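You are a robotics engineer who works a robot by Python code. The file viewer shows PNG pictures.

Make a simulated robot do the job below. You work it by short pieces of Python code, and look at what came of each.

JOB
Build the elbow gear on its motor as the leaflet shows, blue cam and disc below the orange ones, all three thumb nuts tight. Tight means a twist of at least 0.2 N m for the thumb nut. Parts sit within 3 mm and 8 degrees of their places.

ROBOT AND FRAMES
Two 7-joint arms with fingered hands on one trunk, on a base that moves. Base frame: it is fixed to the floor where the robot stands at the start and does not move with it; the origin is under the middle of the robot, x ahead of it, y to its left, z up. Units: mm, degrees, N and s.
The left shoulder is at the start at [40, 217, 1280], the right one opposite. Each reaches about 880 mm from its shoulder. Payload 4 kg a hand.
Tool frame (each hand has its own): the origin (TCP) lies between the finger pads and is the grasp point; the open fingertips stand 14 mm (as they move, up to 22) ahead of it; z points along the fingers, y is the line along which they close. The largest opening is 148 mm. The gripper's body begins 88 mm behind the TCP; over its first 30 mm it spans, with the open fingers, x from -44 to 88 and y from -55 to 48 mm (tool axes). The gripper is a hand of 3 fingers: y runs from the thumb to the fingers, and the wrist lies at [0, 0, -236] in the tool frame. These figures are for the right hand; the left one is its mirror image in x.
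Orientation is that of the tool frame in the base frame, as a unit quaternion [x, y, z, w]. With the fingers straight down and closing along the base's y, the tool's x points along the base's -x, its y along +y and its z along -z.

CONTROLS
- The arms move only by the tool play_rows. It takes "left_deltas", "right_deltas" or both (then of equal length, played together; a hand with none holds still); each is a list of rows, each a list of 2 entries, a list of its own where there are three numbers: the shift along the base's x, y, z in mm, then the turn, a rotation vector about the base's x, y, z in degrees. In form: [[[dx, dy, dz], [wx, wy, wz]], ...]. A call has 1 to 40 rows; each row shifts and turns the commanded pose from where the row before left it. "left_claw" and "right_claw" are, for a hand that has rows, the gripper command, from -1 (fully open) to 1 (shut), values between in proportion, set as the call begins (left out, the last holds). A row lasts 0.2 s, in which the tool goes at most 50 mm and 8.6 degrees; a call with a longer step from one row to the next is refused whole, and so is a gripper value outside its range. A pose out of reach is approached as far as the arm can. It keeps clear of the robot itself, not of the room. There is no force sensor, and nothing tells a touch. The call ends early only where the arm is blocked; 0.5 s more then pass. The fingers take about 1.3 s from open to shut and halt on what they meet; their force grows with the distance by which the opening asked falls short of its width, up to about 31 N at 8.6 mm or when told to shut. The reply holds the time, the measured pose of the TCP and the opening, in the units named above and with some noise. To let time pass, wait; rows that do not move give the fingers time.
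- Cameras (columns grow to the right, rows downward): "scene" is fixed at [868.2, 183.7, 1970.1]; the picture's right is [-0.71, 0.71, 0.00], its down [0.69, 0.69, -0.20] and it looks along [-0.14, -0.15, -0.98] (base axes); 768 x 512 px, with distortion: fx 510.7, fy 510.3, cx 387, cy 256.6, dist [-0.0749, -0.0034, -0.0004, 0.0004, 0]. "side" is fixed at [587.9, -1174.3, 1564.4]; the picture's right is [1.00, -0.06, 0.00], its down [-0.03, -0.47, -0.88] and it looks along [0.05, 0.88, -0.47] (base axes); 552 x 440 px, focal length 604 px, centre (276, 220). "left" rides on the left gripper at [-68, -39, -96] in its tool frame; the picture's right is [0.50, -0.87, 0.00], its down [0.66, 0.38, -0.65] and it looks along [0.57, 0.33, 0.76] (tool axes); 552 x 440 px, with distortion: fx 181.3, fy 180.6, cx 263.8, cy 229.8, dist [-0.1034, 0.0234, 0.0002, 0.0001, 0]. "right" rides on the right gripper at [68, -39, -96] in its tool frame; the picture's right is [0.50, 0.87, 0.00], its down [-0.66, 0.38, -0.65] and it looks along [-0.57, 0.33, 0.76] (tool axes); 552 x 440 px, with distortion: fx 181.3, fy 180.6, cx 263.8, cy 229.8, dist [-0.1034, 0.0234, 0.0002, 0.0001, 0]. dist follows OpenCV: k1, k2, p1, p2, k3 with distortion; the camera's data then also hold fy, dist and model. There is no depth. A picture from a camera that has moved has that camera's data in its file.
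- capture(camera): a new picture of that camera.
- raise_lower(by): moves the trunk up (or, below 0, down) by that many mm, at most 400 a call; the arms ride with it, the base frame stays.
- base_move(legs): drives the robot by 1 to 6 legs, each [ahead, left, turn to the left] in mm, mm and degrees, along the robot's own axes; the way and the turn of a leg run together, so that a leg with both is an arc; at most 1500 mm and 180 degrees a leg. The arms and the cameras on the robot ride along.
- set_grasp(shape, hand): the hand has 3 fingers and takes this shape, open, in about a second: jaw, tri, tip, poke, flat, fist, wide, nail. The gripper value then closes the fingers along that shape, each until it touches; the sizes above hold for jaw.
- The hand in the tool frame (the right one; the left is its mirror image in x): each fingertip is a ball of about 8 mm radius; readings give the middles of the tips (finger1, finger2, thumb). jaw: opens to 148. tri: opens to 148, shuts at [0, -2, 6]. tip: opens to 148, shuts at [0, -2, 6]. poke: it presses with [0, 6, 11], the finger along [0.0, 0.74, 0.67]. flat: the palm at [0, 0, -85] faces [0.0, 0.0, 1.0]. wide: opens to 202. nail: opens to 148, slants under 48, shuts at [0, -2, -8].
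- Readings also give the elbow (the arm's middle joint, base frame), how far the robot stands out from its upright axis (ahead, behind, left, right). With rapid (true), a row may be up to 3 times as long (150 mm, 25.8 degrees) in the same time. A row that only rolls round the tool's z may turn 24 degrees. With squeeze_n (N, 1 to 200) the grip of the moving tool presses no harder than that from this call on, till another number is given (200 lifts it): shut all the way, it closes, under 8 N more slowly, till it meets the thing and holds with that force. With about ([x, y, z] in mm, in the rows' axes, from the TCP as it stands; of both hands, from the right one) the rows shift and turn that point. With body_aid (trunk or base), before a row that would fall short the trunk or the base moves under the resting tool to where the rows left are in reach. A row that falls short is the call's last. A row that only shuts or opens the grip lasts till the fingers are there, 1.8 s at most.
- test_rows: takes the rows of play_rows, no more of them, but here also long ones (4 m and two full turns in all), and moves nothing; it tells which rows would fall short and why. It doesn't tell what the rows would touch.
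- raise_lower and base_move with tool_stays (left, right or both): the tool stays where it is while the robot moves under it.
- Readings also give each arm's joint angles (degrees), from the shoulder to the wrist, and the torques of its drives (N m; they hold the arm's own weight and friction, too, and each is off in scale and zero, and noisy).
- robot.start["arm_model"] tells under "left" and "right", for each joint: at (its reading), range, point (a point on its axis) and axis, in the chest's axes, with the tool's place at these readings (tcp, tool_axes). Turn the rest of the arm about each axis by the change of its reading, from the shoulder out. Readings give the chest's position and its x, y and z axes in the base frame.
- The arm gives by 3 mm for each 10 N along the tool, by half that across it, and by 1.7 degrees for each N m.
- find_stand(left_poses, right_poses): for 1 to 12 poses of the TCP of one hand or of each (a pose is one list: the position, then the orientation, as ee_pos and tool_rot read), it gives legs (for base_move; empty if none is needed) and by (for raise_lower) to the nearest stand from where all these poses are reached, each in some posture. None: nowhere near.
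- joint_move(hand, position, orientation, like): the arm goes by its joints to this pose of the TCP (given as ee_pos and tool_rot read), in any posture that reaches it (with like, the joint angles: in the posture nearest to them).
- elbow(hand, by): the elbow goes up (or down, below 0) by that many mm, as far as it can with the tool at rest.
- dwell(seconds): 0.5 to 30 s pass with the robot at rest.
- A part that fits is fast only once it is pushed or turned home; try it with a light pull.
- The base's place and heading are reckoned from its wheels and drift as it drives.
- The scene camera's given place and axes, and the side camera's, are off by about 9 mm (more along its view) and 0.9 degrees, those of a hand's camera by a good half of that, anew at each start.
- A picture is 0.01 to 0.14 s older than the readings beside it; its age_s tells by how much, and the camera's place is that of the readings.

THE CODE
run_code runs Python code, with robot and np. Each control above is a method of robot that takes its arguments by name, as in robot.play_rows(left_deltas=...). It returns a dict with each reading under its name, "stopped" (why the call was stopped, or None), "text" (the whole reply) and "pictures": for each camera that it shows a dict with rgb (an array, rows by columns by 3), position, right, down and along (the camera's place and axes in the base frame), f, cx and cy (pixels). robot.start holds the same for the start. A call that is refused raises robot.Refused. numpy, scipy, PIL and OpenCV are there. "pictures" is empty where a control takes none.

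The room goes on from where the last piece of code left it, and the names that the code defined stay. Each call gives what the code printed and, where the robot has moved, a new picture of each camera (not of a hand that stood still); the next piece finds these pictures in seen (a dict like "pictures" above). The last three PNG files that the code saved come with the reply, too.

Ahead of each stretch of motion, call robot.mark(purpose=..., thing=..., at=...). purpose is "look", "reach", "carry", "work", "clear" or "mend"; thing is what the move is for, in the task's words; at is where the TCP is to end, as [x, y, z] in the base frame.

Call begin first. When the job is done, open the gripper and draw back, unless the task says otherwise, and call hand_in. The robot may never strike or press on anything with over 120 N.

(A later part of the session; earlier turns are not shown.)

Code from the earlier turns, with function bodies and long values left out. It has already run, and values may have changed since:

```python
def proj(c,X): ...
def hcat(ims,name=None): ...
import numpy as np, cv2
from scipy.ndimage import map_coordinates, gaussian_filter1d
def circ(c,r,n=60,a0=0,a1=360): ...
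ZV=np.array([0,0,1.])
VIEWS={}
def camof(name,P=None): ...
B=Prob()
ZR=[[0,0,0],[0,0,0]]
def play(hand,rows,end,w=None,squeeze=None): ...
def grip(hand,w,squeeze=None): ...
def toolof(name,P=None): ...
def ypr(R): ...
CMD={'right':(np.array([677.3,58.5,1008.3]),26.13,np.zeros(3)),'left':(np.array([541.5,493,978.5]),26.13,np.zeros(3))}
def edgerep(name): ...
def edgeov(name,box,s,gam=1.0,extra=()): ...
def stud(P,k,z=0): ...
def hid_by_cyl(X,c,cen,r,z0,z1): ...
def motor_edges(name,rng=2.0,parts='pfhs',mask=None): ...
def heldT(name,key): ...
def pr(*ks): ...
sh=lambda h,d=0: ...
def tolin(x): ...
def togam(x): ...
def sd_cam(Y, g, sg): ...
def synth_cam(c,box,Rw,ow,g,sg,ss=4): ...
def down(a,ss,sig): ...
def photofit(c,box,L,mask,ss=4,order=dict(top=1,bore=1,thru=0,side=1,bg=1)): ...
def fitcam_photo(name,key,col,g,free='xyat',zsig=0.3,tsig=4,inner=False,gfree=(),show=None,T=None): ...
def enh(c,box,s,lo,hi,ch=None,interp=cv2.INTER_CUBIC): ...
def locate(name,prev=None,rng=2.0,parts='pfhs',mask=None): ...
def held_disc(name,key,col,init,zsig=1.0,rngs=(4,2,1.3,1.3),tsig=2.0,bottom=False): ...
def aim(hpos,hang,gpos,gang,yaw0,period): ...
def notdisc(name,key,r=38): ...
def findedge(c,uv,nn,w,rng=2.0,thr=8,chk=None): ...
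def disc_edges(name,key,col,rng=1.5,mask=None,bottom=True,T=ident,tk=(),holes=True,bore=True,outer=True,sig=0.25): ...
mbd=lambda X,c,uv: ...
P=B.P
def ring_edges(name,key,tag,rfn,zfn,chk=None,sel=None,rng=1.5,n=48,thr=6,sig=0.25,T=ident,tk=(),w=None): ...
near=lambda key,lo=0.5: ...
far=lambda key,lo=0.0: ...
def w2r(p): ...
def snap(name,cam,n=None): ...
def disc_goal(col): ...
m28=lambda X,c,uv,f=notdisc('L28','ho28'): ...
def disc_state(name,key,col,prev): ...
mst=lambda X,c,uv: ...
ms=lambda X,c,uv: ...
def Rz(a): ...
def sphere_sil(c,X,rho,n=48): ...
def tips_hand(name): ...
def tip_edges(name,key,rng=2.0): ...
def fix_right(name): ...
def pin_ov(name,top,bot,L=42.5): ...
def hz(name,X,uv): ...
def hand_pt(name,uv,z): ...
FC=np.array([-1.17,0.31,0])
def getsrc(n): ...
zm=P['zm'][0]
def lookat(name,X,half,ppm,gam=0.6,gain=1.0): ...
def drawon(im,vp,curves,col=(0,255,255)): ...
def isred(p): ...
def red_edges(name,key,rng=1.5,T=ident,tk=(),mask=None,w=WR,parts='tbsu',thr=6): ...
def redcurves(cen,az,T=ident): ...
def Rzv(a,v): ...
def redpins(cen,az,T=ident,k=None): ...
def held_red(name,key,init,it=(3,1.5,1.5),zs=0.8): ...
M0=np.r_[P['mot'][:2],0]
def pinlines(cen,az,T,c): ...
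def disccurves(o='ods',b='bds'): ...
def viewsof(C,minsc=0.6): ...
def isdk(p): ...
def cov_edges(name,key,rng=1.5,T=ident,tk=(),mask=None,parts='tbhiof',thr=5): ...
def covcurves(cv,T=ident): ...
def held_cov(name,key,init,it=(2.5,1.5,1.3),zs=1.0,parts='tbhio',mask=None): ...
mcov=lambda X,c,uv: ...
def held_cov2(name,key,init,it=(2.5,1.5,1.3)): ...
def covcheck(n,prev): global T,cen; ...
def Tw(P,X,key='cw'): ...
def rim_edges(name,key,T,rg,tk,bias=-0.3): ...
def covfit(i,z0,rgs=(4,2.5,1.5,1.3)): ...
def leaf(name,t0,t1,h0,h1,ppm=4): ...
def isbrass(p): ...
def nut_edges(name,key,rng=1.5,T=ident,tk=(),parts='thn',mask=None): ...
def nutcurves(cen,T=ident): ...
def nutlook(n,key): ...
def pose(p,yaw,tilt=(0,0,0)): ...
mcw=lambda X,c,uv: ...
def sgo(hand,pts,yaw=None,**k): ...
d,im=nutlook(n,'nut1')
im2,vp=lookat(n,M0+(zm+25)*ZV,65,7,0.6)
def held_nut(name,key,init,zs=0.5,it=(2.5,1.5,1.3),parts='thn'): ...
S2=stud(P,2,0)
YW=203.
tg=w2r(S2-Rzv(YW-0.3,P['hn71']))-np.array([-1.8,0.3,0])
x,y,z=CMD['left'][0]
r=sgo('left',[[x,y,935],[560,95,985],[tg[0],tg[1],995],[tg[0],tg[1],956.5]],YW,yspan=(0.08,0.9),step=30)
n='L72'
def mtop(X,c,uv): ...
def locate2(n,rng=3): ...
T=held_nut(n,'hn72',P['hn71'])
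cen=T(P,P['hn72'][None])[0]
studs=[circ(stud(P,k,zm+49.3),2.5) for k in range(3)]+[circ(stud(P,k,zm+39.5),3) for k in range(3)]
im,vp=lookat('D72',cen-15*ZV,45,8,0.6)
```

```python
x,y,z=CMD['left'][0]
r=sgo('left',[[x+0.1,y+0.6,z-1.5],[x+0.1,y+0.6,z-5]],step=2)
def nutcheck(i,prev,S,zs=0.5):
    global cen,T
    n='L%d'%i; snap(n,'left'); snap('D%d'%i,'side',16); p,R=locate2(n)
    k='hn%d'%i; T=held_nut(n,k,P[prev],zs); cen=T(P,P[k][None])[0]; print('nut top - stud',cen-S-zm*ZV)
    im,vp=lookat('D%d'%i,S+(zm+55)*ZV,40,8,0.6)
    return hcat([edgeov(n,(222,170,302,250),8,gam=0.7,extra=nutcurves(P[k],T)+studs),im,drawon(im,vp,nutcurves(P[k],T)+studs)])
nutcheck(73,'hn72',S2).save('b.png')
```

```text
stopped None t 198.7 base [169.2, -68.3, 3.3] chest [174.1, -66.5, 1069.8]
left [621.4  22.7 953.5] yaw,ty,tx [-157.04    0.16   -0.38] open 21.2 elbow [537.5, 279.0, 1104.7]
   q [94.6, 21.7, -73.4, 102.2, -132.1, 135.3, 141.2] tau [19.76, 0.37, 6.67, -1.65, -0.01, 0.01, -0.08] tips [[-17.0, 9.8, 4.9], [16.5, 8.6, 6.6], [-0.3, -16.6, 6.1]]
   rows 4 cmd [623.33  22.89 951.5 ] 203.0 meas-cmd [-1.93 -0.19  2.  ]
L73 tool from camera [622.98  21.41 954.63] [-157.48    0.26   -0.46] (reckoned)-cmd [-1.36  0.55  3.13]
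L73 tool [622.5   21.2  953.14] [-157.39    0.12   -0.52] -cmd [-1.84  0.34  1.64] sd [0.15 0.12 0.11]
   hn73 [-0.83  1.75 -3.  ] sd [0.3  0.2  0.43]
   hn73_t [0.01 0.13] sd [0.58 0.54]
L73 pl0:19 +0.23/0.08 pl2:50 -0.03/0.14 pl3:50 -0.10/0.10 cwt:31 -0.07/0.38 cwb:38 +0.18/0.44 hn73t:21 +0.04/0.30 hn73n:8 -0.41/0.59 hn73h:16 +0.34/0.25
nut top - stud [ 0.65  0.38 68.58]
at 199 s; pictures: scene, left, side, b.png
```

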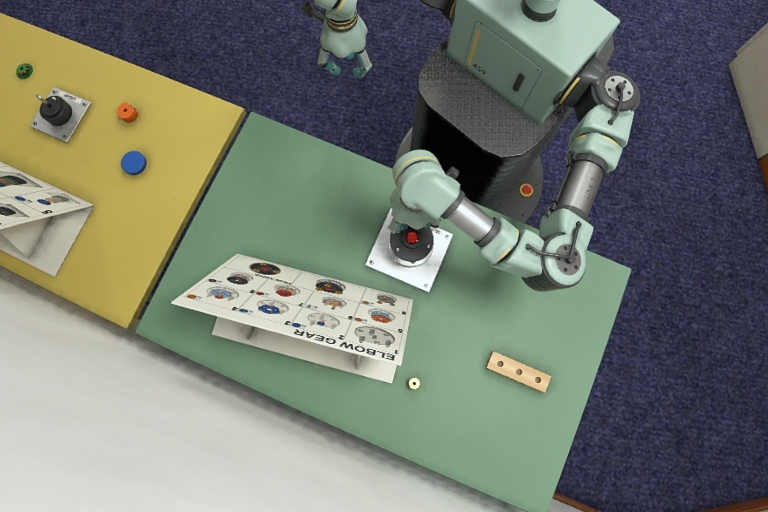

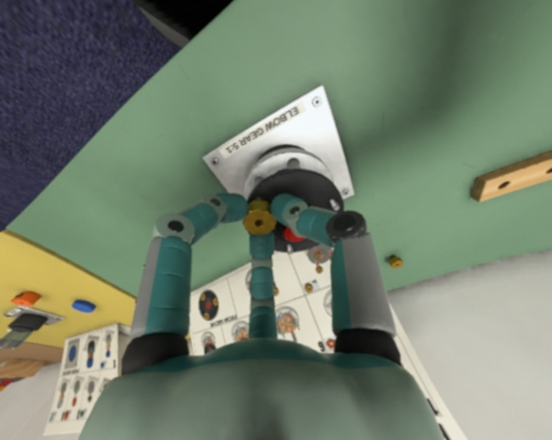

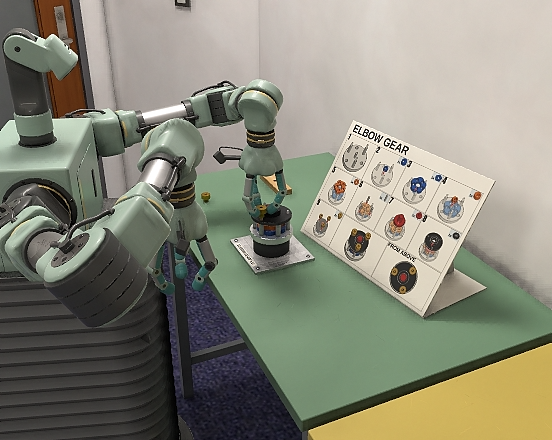

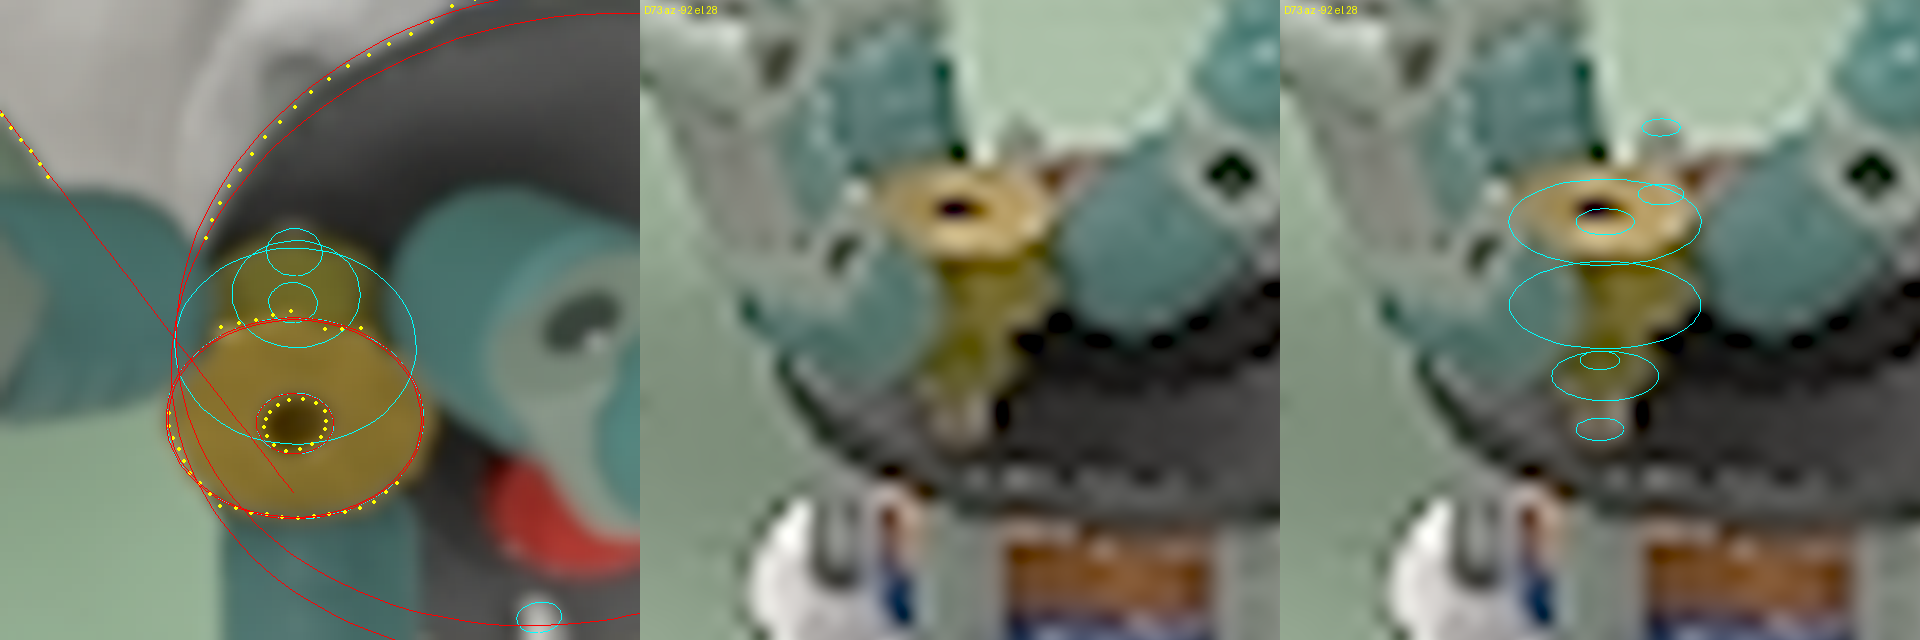

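```python
def blob(name,uv,r=3.0,it=4):
    c=VIEWS[name]; L=c['f32']@np.array([.5,.4,.1]); uv=np.array(uv,float)
    for _ in range(it):
        g=np.arange(-r,r+.01,0.25); U,V=np.meshgrid(g,g); m=np.hypot(U,V)<=r
        v=map_coordinates(L,[uv[1]+V-.5,uv[0]+U-.5],order=1); hi=np.percentile(v[m],60); w=np.clip(hi-v,0,None)**2*m
        uv=uv+np.array([(w*U).sum(),(w*V).sum()])/w.sum()
    return uv
def nutz(name,S,z0):
    c=camof(name); uv=blob(name,proj(c,S+(zm+z0)*ZV)[0],2.2); z,e=hz2(name,S,uv); return round(z,2),e.round(2)
def hz2(name,X,uv):
    zs=np.arange(50,85,0.02); q=proj(camof(name),np.array(X)*[1,1,0]+(zm+zs)[:,None]*ZV); k=np.argmin(np.linalg.norm(q-uv,axis=1)); return zs[k],uv-q[k]
print(nutz('D72',S2,75),nutz('D73',S2,70),[blob(m,(259,222),7) for m in('L71','L72','L73')])
x,y,z=CMD['left'][0]
r=sgo('left',[[x-0.1,y-0.2,z-2.2]],step=1.2)
im=nutcheck(74,'hn72',S2); im.save('b.png')
print(nutz('D74',S2,68.5),blob('L74',(259,222),7))
```

```text
(np.float64(75.48), array([-0.12,  0.  ])) (np.float64(70.62), array([-0.24,  0.01])) [array([260.27, 223.04]), array([258.92, 222.95]), array([258.69, 222.97])]
stopped None t 199.7 base [169.2, -68.3, 3.3] chest [174.1, -66.5, 1069.8]
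left [621.6  22.2 951.7] yaw,ty,tx [-157.04    0.16   -0.38] open 21.0 elbow [541.9, 276.6, 1106.8]
   q [94.4, 21.7, -73.4, 102.3, -132.2, 135.2, 141.4] tau [19.68, 0.43, 7.01, -1.33, -0.02, 0.1, -0.04] tips [[-17.0, 9.8, 4.9], [16.5, 8.6, 6.6], [-0.3, -16.6, 6.1]]
   rows 2 cmd [623.23  22.69 949.3 ] 203.0 meas-cmd [-1.63 -0.49  2.4 ]
L74 tool from camera [623.37  20.7  953.08] [-157.46    0.21   -0.36] (reckoned)-cmd [-0.87  0.05  3.78]
L74 tool [622.47  20.84 951.48] [-157.39    0.1    -0.49] -cmd [-1.77  0.18  2.18] sd [0.15 0.12 0.1 ]
   hn74 [-0.7   1.38 -2.71] sd [0.3  0.19 0.43]
   hn74_t [0.29 0.18] sd [0.59 0.54]
L74 pl0:19 +0.24/0.07 pl2:50 -0.04/0.13 pl3:50 -0.12/0.11 cwt:31 -0.04/0.29 cwb:37 +0.16/0.50 hn74t:20 -0.03/0.25 hn74n:7 -0.46/0.58 hn74h:16 +0.21/0.18
nut top - stud [ 0.36  0.32 67.2 ]
(np.float64(69.3), array([-0.23,  0.01])) [259.43 222.84]
at 200 s; pictures: scene, side, b.png
```

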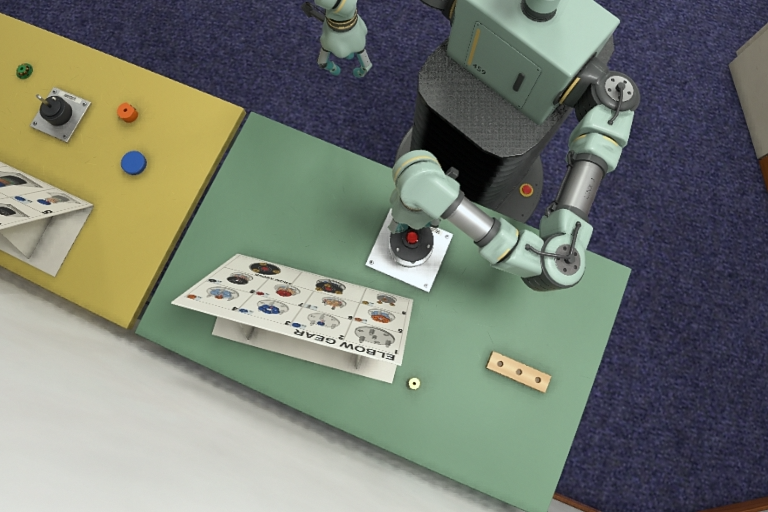

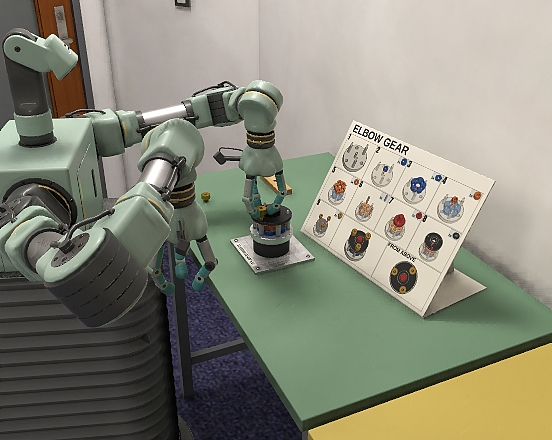

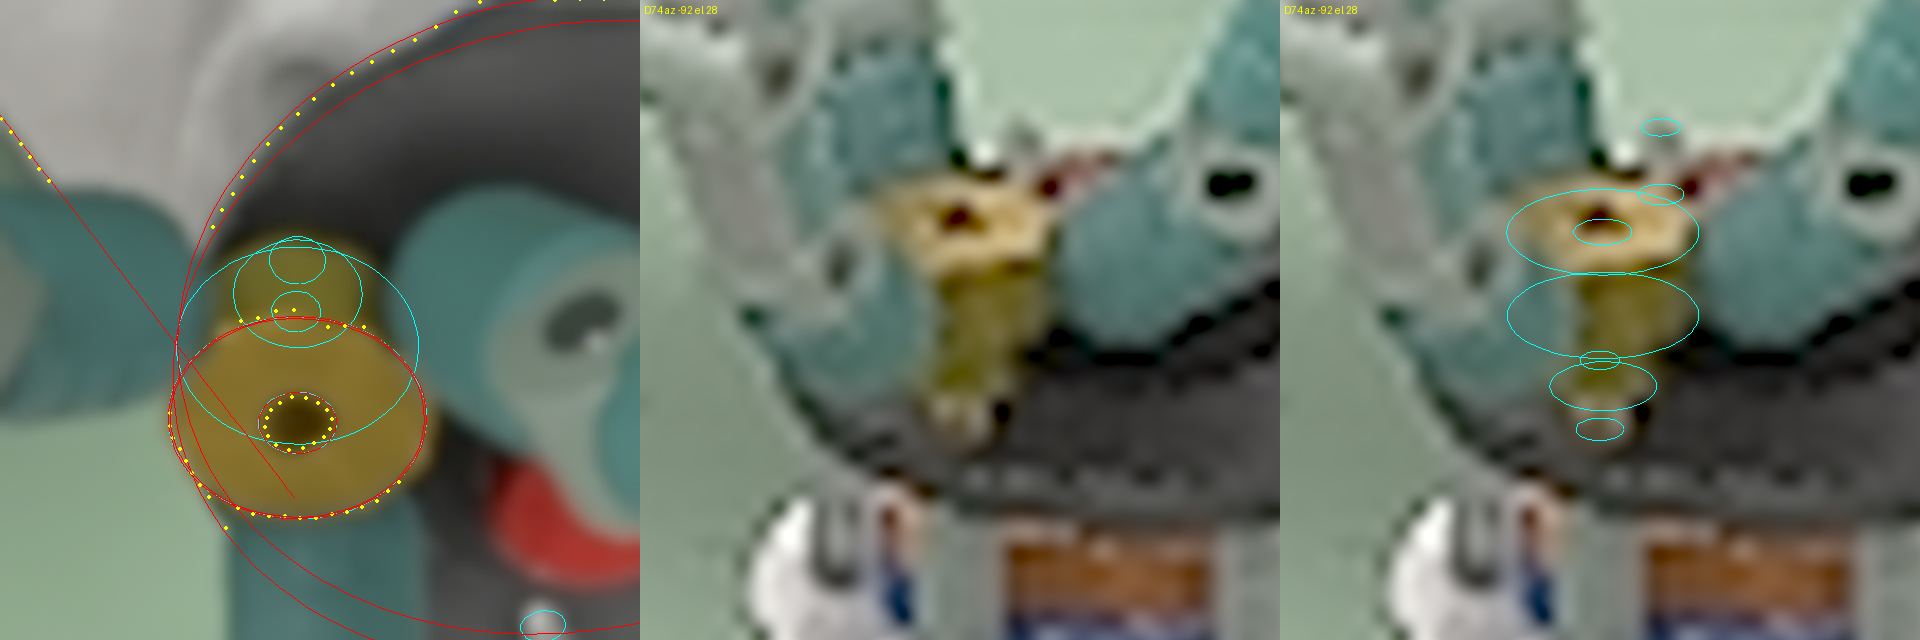

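```python
def turnrows(hand,dyaw,hp=(0,0),dz=0,ang=20.,shift=(0,0),ease=True):
    p0,y0,t0=CMD[hand]; n=max(1,int(np.ceil(abs(dyaw)/ang)))
    w=np.ones(n)
    if ease and n>=3:
        w=np.r_[0.5,np.ones(n-1),0.5]
    u=np.r_[0,np.cumsum(w)]/w.sum(); c0=p0+Rzv(y0,hp)
    X=np.array([c0+np.r_[shift[0],shift[1],dz]*s-Rzv(y0+dyaw*s,hp) for s in u])
    rows=[[[float(v) for v in a],[0.,0.,float(b)]] for a,b in zip(np.diff(X,axis=0),np.diff(u)*dyaw)]
    return rows,(X[-1],y0+dyaw,t0)
rows,end=turnrows('left',-310,(-0.6,1.4),-1)
print(robot.test_rows(left_deltas=rows)['text']); print(rows[:3])
```

```text
every row is in reach
left fingertips at the last pose, as now bent (base frame): [[626.0, 2.0, 945.0], [635.0, 34.0, 944.0], [605.0, 26.0, 944.0]]
[[[0.19308243065790975, 0.16995477918741742, -0.03125], [0.0, 0.0, -9.6875]], [[0.45745825114534, 0.23131524980919949, -0.0625], [0.0, 0.0, -19.375]], [[0.5082899752233061, 0.06645372391833604, -0.0625], [0.0, 0.0, -19.375]]]
at 200 s; pictures: scene, side
```

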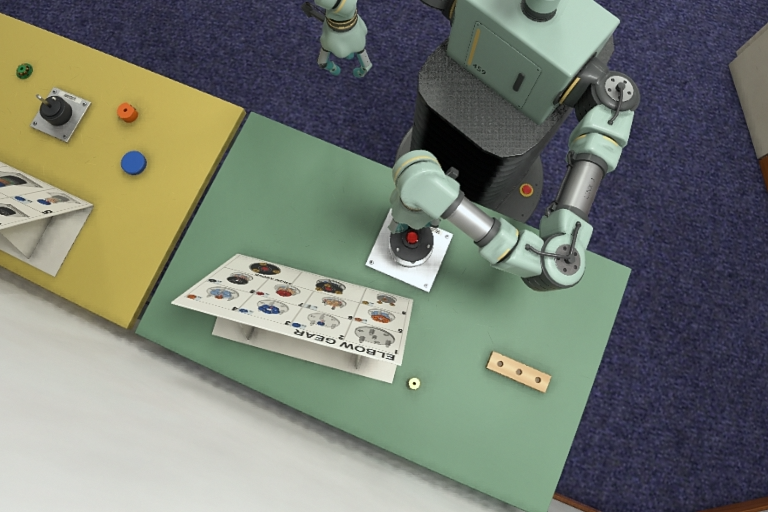

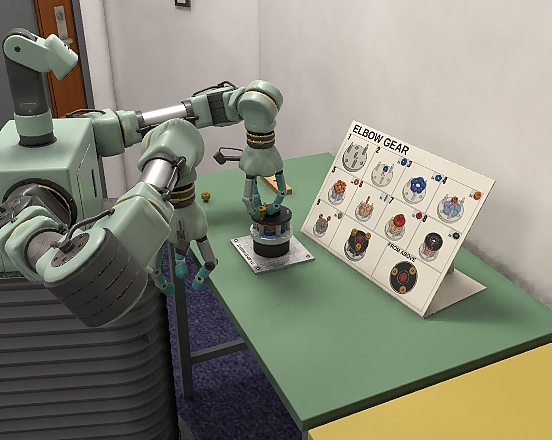

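```python
robot.mark(purpose='work',thing='thumb nut',at=[float(v) for v in CMD['left'][0]])
HP=(-0.6,1.3)
rows,end=turnrows('left',-62,HP,-0.2,ang=16)
try: r=play('left',rows,end)
except robot.Refused as e:
    print('refused',e); rows,end=turnrows('left',-62,HP,-0.2,ang=8.4); r=play('left',rows,end)
nutcheck(75,'hn72',S2).save('b.png')
print(nutz('D75',S2,69),blob('L75',(259,222),7))
```

```text
stopped None t 201.3 base [169.2, -68.3, 3.3] chest [175.9, -68.8, 1069.9]
left [623.7  22.6 950.5] yaw,ty,tx [140.63   0.43   0.15] open 21.6 elbow [532.8, 281.9, 1139.9]
   q [100.7, 22.4, -82.6, 101.7, -120.6, 123.5, 85.2] tau [21.91, 0.46, 7.07, -2.14, 0.26, 0.36, -0.15] tips [[-16.4, 10.2, 5.5], [15.1, 7.7, 5.9], [-0.4, -16.8, 4.9]]
   rows 5 cmd [624.64  23.12 949.1 ] 141.0 meas-cmd [-0.94 -0.52  1.4 ]
L75 tool from camera [625.14  20.46 950.99] [140.43   0.59   0.26] (reckoned)-cmd [-0.51 -0.61  1.89]
L75 tool [623.37  21.14 950.16] [140.32   0.49   0.14] -cmd [-2.28  0.06  1.06] sd [0.11 0.1  0.09]
   hn75 [-0.76  1.79 -2.63] sd [0.29 0.19 0.42]
   hn75_t [0.37 0.36] sd [0.58 0.54]
L75 pl1:18 +0.03/0.07 pl2:50 -0.10/0.21 pl3:46 -0.01/0.17 cwt:44 +0.04/0.16 cwb:29 +0.13/0.49 hn75t:26 +0.05/0.22 hn75n:7 -0.39/0.12 hn75h:16 +0.18/0.30
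nut top - stud [-0.49 -0.21 65.96]
(np.float64(67.24), array([ 0.26, -0.  ])) [259.16 223.26]
at 201 s; pictures: scene, left, side, b.png
```

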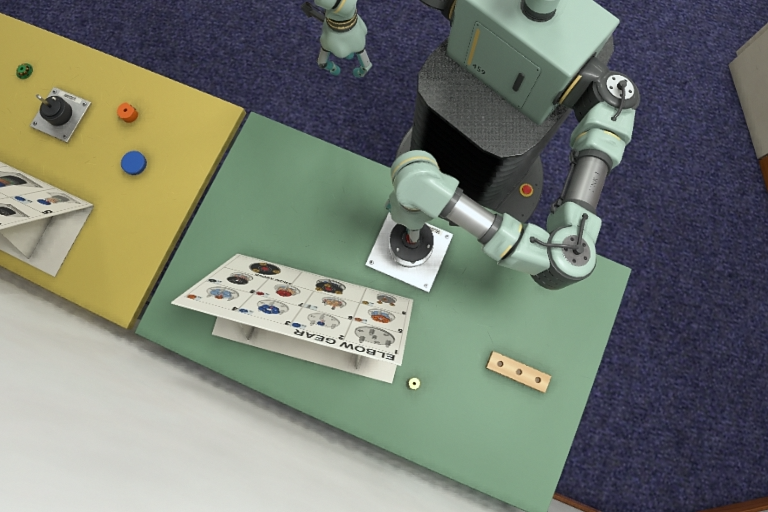

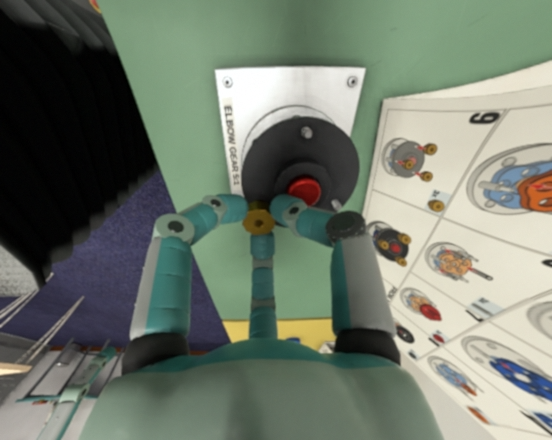

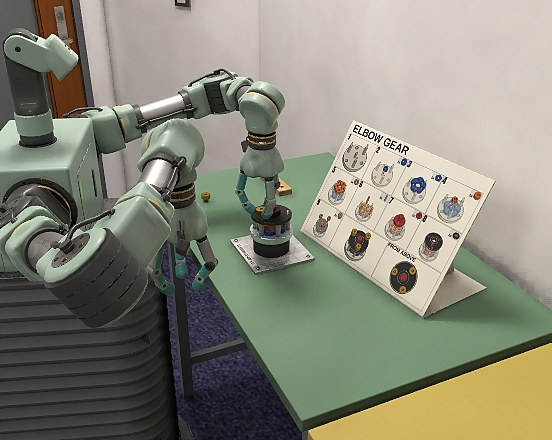

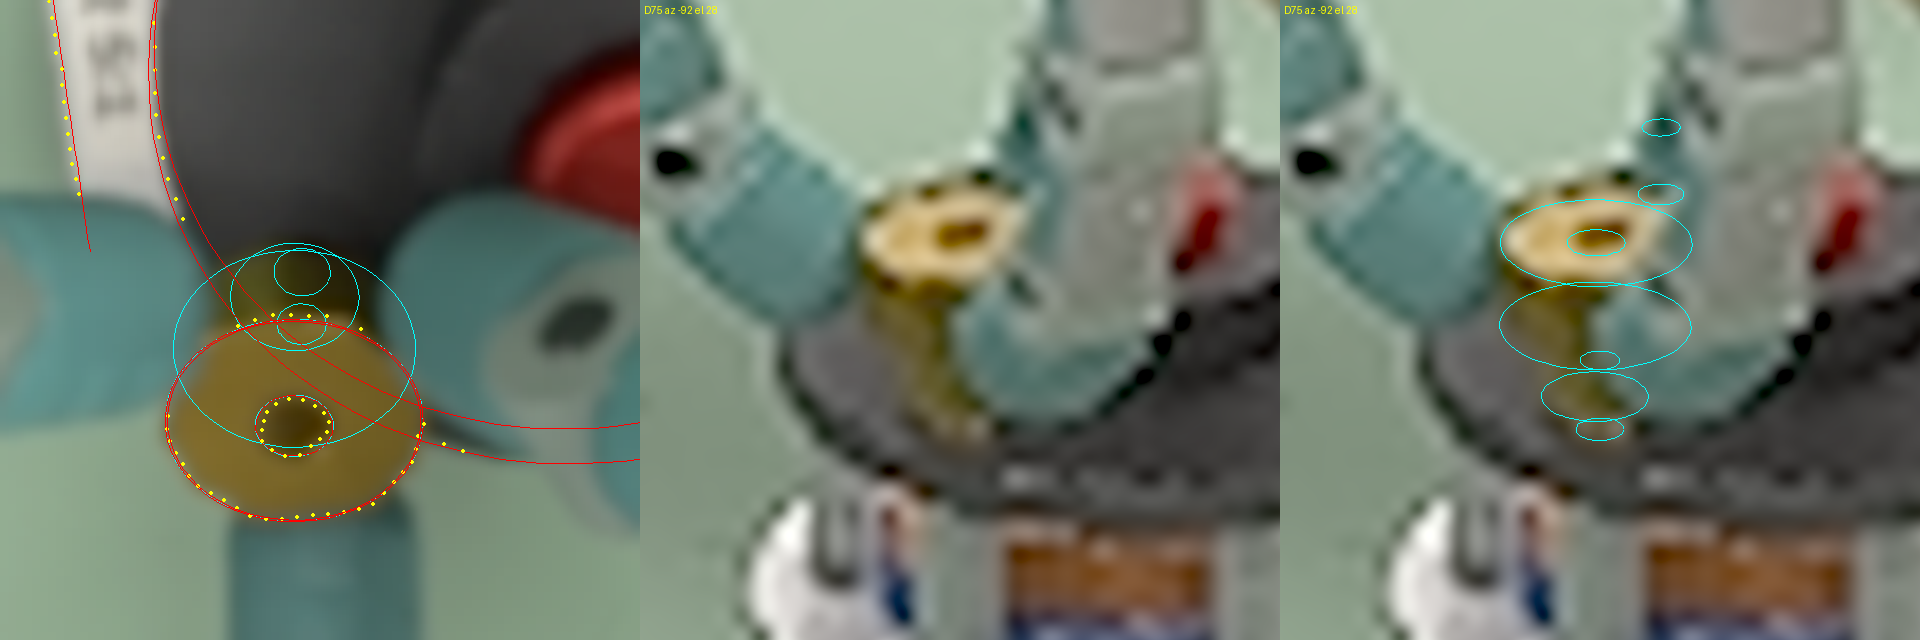

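```python
rows,end=turnrows('left',-60,HP,-0.3,ang=16,shift=(0.3,0.0))
r=play('left',rows,end)
nutcheck(76,'hn72',S2).save('b.png')
print(nutz('D76',S2,67),blob('L76',(259,222),7))
```

```text
stopped None t 202.8 base [169.2, -68.3, 3.3] chest [175.4, -69.2, 1070.1]
left [623.7  21.5 949.9] yaw,ty,tx [80.75  0.37  0.44] open 21.6 elbow [525.7, 284.6, 1161.8]
   q [104.8, 22.5, -88.6, 101.5, -113.7, 116.1, 28.4] tau [21.75, 1.58, 6.69, -2.98, -0.51, 0.33, -0.17] tips [[-16.4, 10.2, 5.5], [17.0, 9.2, 5.5], [-0.4, -16.8, 4.9]]
   rows 5 cmd [625.96  22.12 948.8 ] 81.0 meas-cmd [-2.26 -0.62  1.1 ]
L76 tool from camera [624.55  19.48 952.02] [80.46  0.43  0.34] (reckoned)-cmd [-2.42 -0.59  3.22]
L76 tool [624.21  20.34 950.48] [80.47  0.33  0.34] -cmd [-2.76  0.27  1.68] sd [0.1  0.11 0.08]
   hn76 [-0.82  1.58 -2.03] sd [0.29 0.18 0.41]
   hn76_t [1.02 0.13] sd [0.58 0.53]
L76 pl0:15 +0.12/0.04 pl1:50 +0.12/0.22 pl2:50 +0.03/0.10 pl3:5 +0.22/0.04 cwt:75 -0.10/0.20 hn76t:26 -0.08/0.41 hn76n:9 -0.30/0.24 hn76h:16 -0.02/0.10
nut top - stud [-0.77  0.32 66.88]
(np.float64(65.98), array([-0.38,  0.01])) [260.26 223.94]
at 203 s; pictures: scene, left, side, b.png
```

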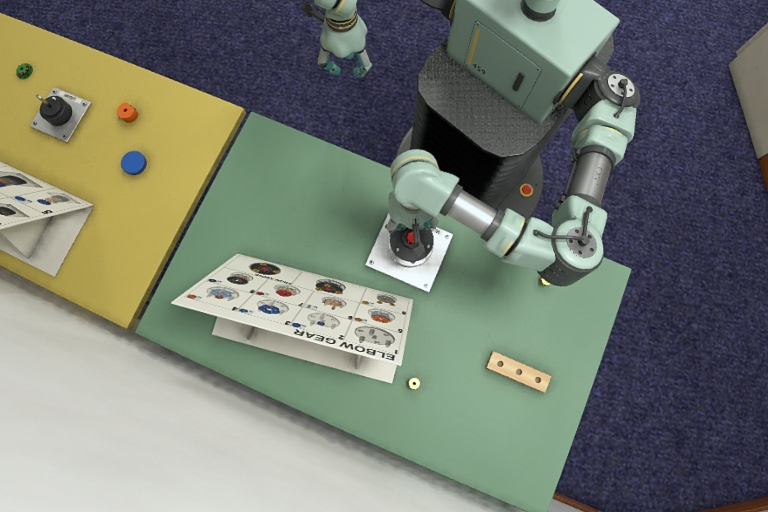

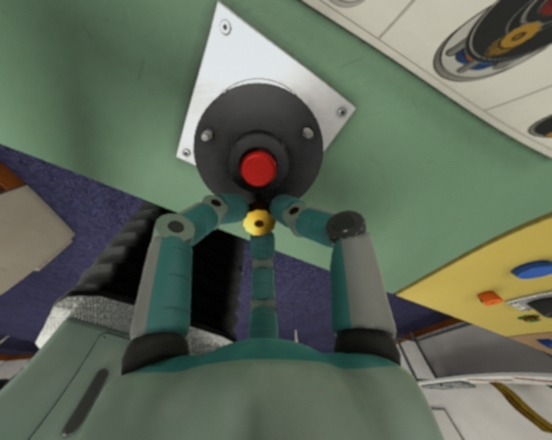

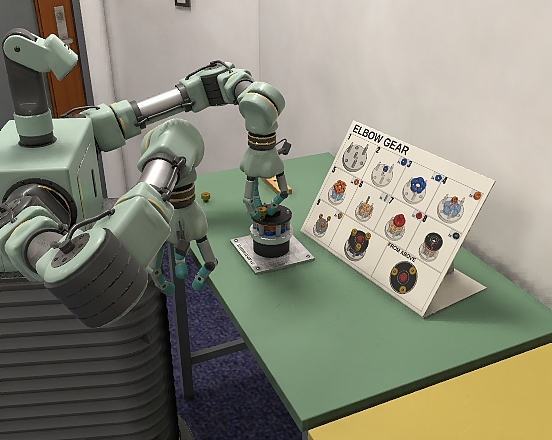

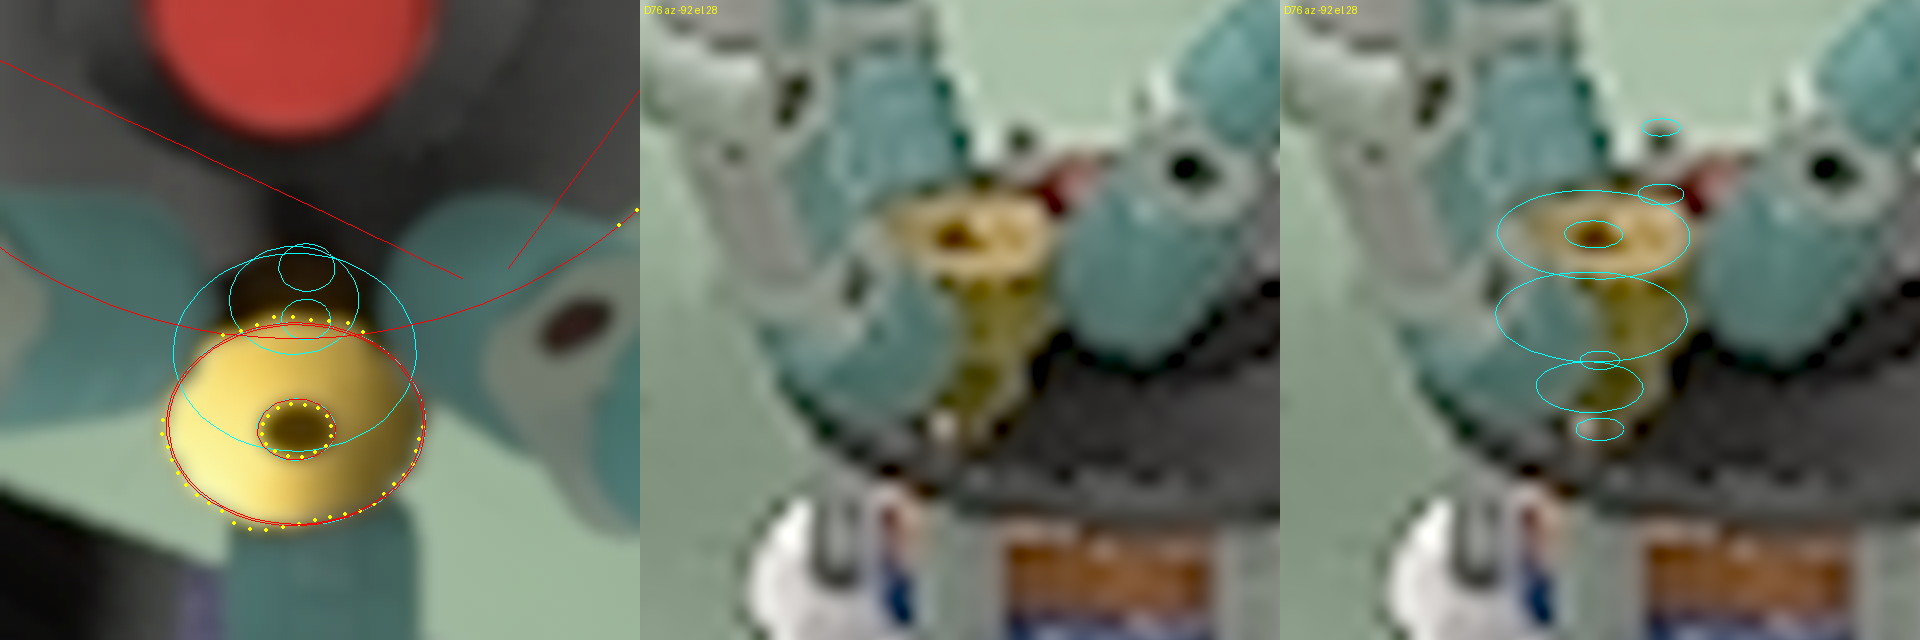

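```python
def facez(name,S,z0):
    """centroid of the bright top face in the side picture"""
    c=camof(name); u,v=proj(c,S+(zm+z0)*ZV)[0]; im=VIEWS[name]['f32']; x0,y0=int(u)-2,int(v)-6
    w=tolin(im[y0:y0+12,x0:x0+5])@np.array([1,0,-1.]); w=np.clip(w-0.03,0,None).mean(1); return (w*(np.arange(12)+y0+.5)).sum()/w.sum()
for i in (72,73,74,75,76):
    L='L%d'%i; uv=blob(L,(259,223),7); z,e=hz2(L,S2,uv); p,R=toolof(L)
    v=facez('D%d'%i,S2,68); zz,_=hz2('D%d'%i,S2,np.array([proj(camof('D%d'%i),S2+(zm+68)*ZV)[0][0],v]))
    print(i,'hand cam',round(z,2),e.round(2),'side face',round(zz,2),'side hole',nutz('D%d'%i,S2,zz)[0],'tool',round(p[2]-zm,2),'cmd',VIEWS[L]['read']['cmd']['left'][0][2]-zm,'read',VIEWS[L]['read']['left_ee_pos'][2]-zm)
```

```text
72 hand cam 74.02 [-1.07 -0.01] side face 72.04 side hole 75.46 tool 76.29 cmd 74.9265215310113 read 77.12652153101135
73 hand cam 69.24 [0.48 0.02] side face 69.5 side hole 70.62 tool 71.57 cmd 69.9265215310113 read 71.9265215310113
74 hand cam 67.46 [0.72 0.02] side face 67.9 side hole 69.3 tool 69.9 cmd 67.72652153101126 read 70.12652153101135
75 hand cam 65.98 [-0.33 -0.01] side face 67.08 side hole 67.22 tool 68.59 cmd 67.52652153101121 read 68.9265215310113
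76 hand cam 67.4 [0.16 0.01] side face 66.26 side hole 65.72 tool 68.91 cmd 67.22652153101126 read 68.32652153101128
at 203 s; pictures: none, as the robot has not moved
```

```python
rows,end=turnrows('left',-130,HP,-0.6,ang=17,shift=(0.3,0.2))
t=robot.test_rows(left_deltas=rows)['text']; print(t[:200]); assert 'every row' in t
r=play('left',rows,end); print(r["left joints allow a turn about the tool's z of"])
nutcheck(77,'hn72',S2).save('b.png')
def heights(i,S,uv0=(259,223),z0=66):
    L='L%d'%i; uv=blob(L,uv0,7); z,e=hz2(L,S,uv); p,R=toolof(L)
    v=facez('D%d'%i,S,z0); zz,_=hz2('D%d'%i,S,np.array([proj(camof('D%d'%i),S+(zm+z0)*ZV)[0][0],v]))
    print(i,'px',uv.round(2),'hand cam',round(z,2),e.round(2),'side face',round(zz,2),'side hole',nutz('D%d'%i,S,zz),'tool',round(p[2]-zm,2),'cmd',round(VIEWS[L]['read']['cmd']['left'][0][2]-zm,2),'read',round(VIEWS[L]['read']['left_ee_pos'][2]-zm,2))
heights(77,S2)
```

```text
every row is in reach
left fingertips at the last pose, as now bent (base frame): [[641.0, 15.0, 946.0], [619.0, 39.0, 944.0], [610.0, 9.0, 945.0]]
stopped None t 205.1 base [169.2, -68.3, 3.3] chest [174.2, -69.0, 1069.5]
left [621.   21.8 950.1] yaw,ty,tx [-49.29  -0.06  -0.41] open 21.5 elbow [511.9, 282.1, 1198.1]
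   q [112.4, 22.6, -99.0, 102.6, -102.0, 102.7, -97.0] tau [21.35, 1.03, 6.96, -4.03, -0.83, -0.64, -0.15] tips [[-15.7, 9.9, 4.6], [15.9, 8.8, 6.4], [0.0, -16.8, 5.6]]
   rows 9 cmd [624.3   20.62 948.2 ] -49.0 meas-cmd [-3.3   1.18  1.9 ]
[70.0, -300.0]
L77 tool from camera [622.8   19.03 950.17] [-49.45  -0.07  -0.38] (reckoned)-cmd [-2.5   0.44  1.97]
L77 tool [622.5   18.94 950.21] [-49.43  -0.14  -0.29] -cmd [-2.8   0.35  2.01] sd [0.15 0.13 0.1 ]
   hn77 [-0.7   0.85 -2.86] sd [0.3  0.18 0.43]
   hn77_t [0.01 0.21] sd [0.59 0.53]
L77 pl0:50 -0.04/0.16 pl1:22 +0.06/0.06 pl3:38 -0.02/0.11 cwt:39 +0.03/0.42 cwb:29 +0.14/0.17 hn77t:17 +0.10/0.19 hn77n:9 -0.22/0.43 hn77h:16 +0.19/0.17
nut top - stud [-0.58  0.52 65.78]
77 px [259.58 222.35] hand cam 66.32 [ 0.42 -0.  ] side face 65.38 side hole (np.float64(66.48), array([-0.45,  0.  ])) tool 68.64 cmd 66.63 read 68.53
at 205 s; pictures: scene, left, side, b.png
```

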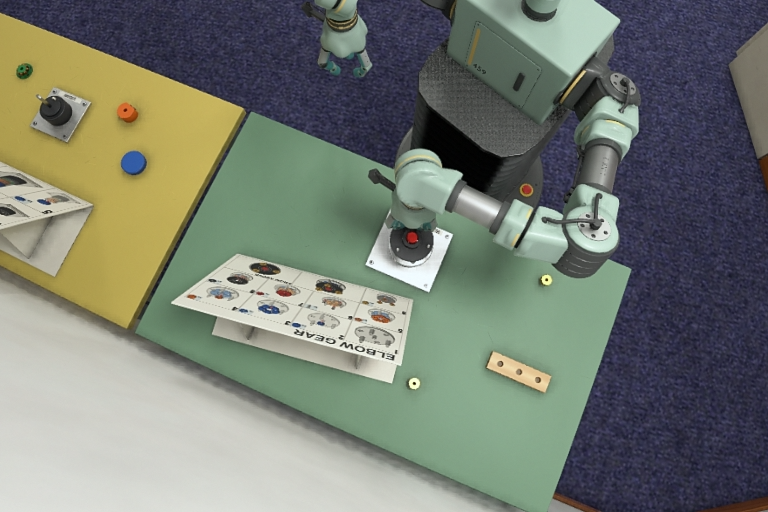

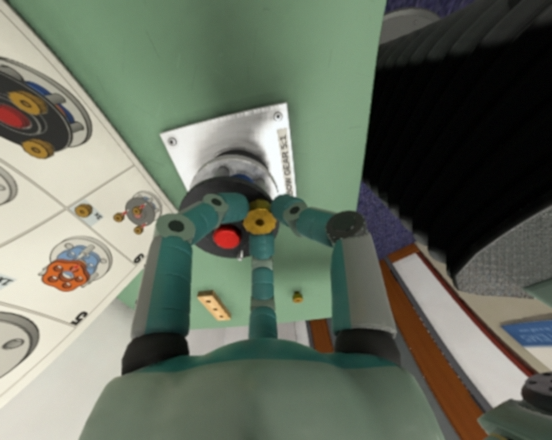

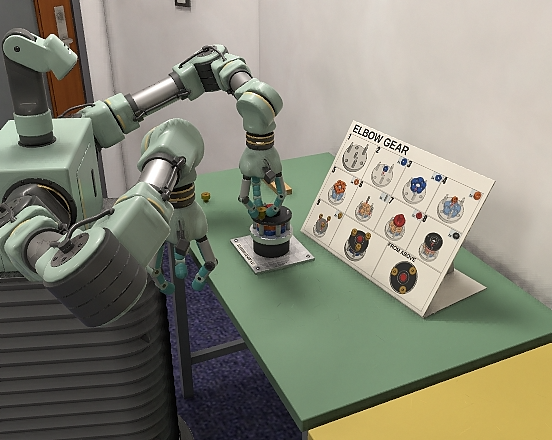

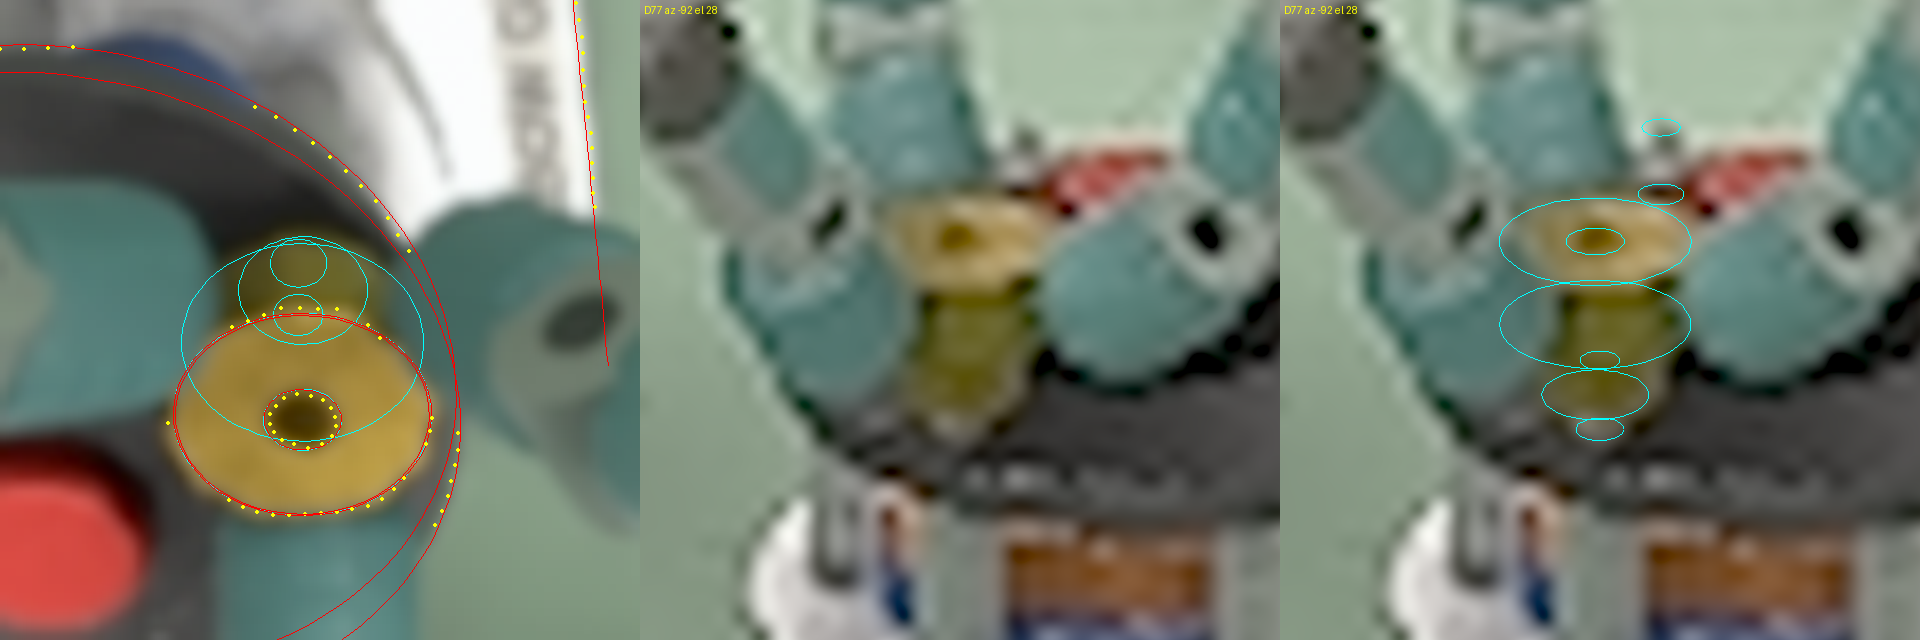

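```python
def cmd_for(S,yaw,hp,off,zt):
    q=w2r(S-Rzv(yaw-0.45,hp))-np.r_[off[0],off[1],0]; q[2]=zm+zt-off[2]; return q
def backrows(target,yaw,lift=6.5,ang=23.):
    p0,y0,t0=CMD['left']; d=yaw-y0; n=int(np.ceil(abs(d)/ang)); w=np.r_[0.5,np.ones(n-1),0.5]; u=np.r_[0,np.cumsum(w)]/w.sum()
    top=max(p0[2],target[2])+lift
    rows=[ZR,[[0,0,float(top-p0[2])*0.6],[0,0,0]]]; X=[p0+[0,0,(top-p0[2])*0.6]]
    for i,s in enumerate(u[1:]):
        q=p0+(target-p0)*s; q[2]=top if i<len(u)-2 else target[2]+0.6*(top-target[2]); X.append(q)
    rows+=[[[float(v) for v in a],[0.,0.,float(b)]] for a,b in zip(np.diff(X,axis=0),np.diff(u)*d)]
    rows.append([[0.,0.,float(target[2]-X[-1][2])],[0,0,0]])
    return rows,(np.array(target),yaw,t0)
HP=(-0.75,1.2)
tgt=cmd_for(S2,222,HP,(-1.8,0.2,1.8),69.6); print(tgt,CMD['left'])
rows,end=backrows(tgt,222)
t=robot.test_rows(left_deltas=rows)['text']; print(t[:200]); assert 'every row' in t
robot.mark(purpose='reach',thing='thumb nut',at=[float(v) for v in tgt])
r=play('left',rows,end,w=33); print(r["left joints allow a turn about the tool's z of"])
nutcheck(78,'hn72',S2,zs=2).save('b.png'); heights(78,S2)
```

```text
[622.72  21.72 949.37] (array([624.3 ,  20.62, 948.2 ]), -49.0, array([0., 0., 0.]))
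every row is in reach
left fingertips at the last pose, as now bent (base frame): [[616.0, 4.0, 947.0], [640.0, 26.0, 946.0], [610.0, 34.0, 946.0]]
Traceback (most recent call last):
  File "code140", line 17, in <module>
    r=play('left',rows,end,w=33); print(r["left joints allow a turn about the tool's z of"])
Refused: row 3 steps farther than a row can; nothing moved
at 205 s; pictures: scene, side
```

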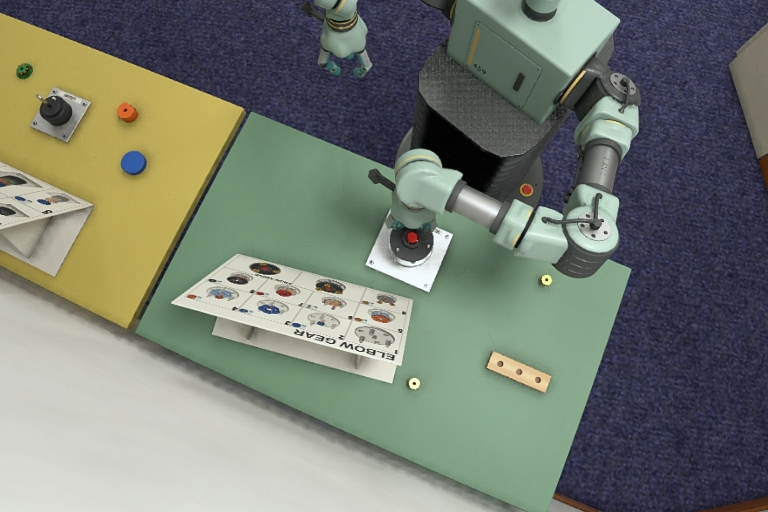

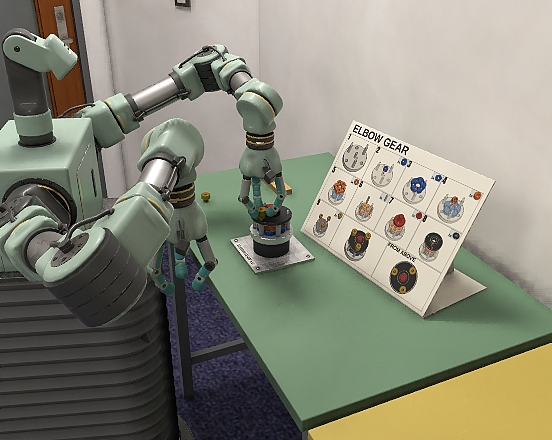

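```python
def backrows(target,yaw,lift=6.5,ang=23.,pre=2):
    p0,y0,t0=CMD['left']; d=yaw-y0; sg=np.sign(d); e=8.*sg; n=int(np.ceil((abs(d)-16)/ang)); top=max(p0[2],target[2])+lift
    up=top-p0[2]; dn=target[2]-top; dxy=(np.array(target)-p0)[:2]/(n+2)
    R_=lambda xy,z,a:[[float(xy[0]),float(xy[1]),float(z)],[0.,0.,float(a)]]
    rows=[ZR]*pre+[R_((0,0),up*0.55,0),R_(dxy,up*0.45,e)]+[R_(dxy,0,(d-2*e)/n)]*n+[R_(dxy,dn*0.45,e),R_((0,0),dn*0.55,0)]
    return rows,(np.array(target),yaw,t0)
rows,end=backrows(tgt,222,pre=1)
t=robot.test_rows(left_deltas=rows)['text']; assert 'every row' in t
r=play('left',rows,end,w=33); print(r["left joints allow a turn about the tool's z of"])
nutcheck(78,'hn72',S2,zs=2).save('b.png'); heights(78,S2)
```

```text
stopped None t 210.0 base [169.2, -68.3, 3.3] chest [174.7, -69.0, 1069.0]
left [620.3  21.6 951.2] yaw,ty,tx [-137.8     0.17   -0.19] open 32.1 elbow [539.6, 277.5, 1102.6]
   q [93.8, 21.3, -72.4, 102.5, -134.0, 137.2, 159.8] tau [19.73, 0.46, 6.37, -1.49, 0.04, -0.11, -0.14] tips [[-20.7, 13.0, 5.8], [21.0, 12.1, 5.7], [-0.3, -24.3, 5.7]]
   rows 17 cmd [622.72  21.72 949.37] 222 meas-cmd [-2.42 -0.12  1.83]
[340.0, -30.0]
L78 tool from camera [622.3   20.14 952.56] [-138.13    0.21   -0.19] (reckoned)-cmd [-1.43  0.45  3.19]
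L78 tool [621.4   20.29 951.72] [-138.07    0.05   -0.21] -cmd [-2.33  0.59  2.34] sd [0.15 0.13 0.1 ]
   hn78 [-1.05  1.61 -4.6 ] sd [0.57 0.35 0.86]
   hn78_t [0.39 0.67] sd [0.63 0.62]
L78 pl0:26 +0.15/0.14 pl2:42 +0.04/0.08 pl3:50 -0.14/0.09 cwt:45 -0.03/0.31 cwb:32 +0.22/0.36 hn78t:8 -0.17/0.22 hn78n:14 -0.28/0.50 hn78h:16 +0.28/0.17
nut top - stud [-0.03  0.29 65.54]
78 px [259.19 221.77] hand cam 65.54 [0.37 0.  ] side face 66.3 side hole (np.float64(63.9), array([-1.57,  0.02])) tool 70.14 cmd 67.8 read 69.63
at 210 s; pictures: scene, left, side, b.png
```

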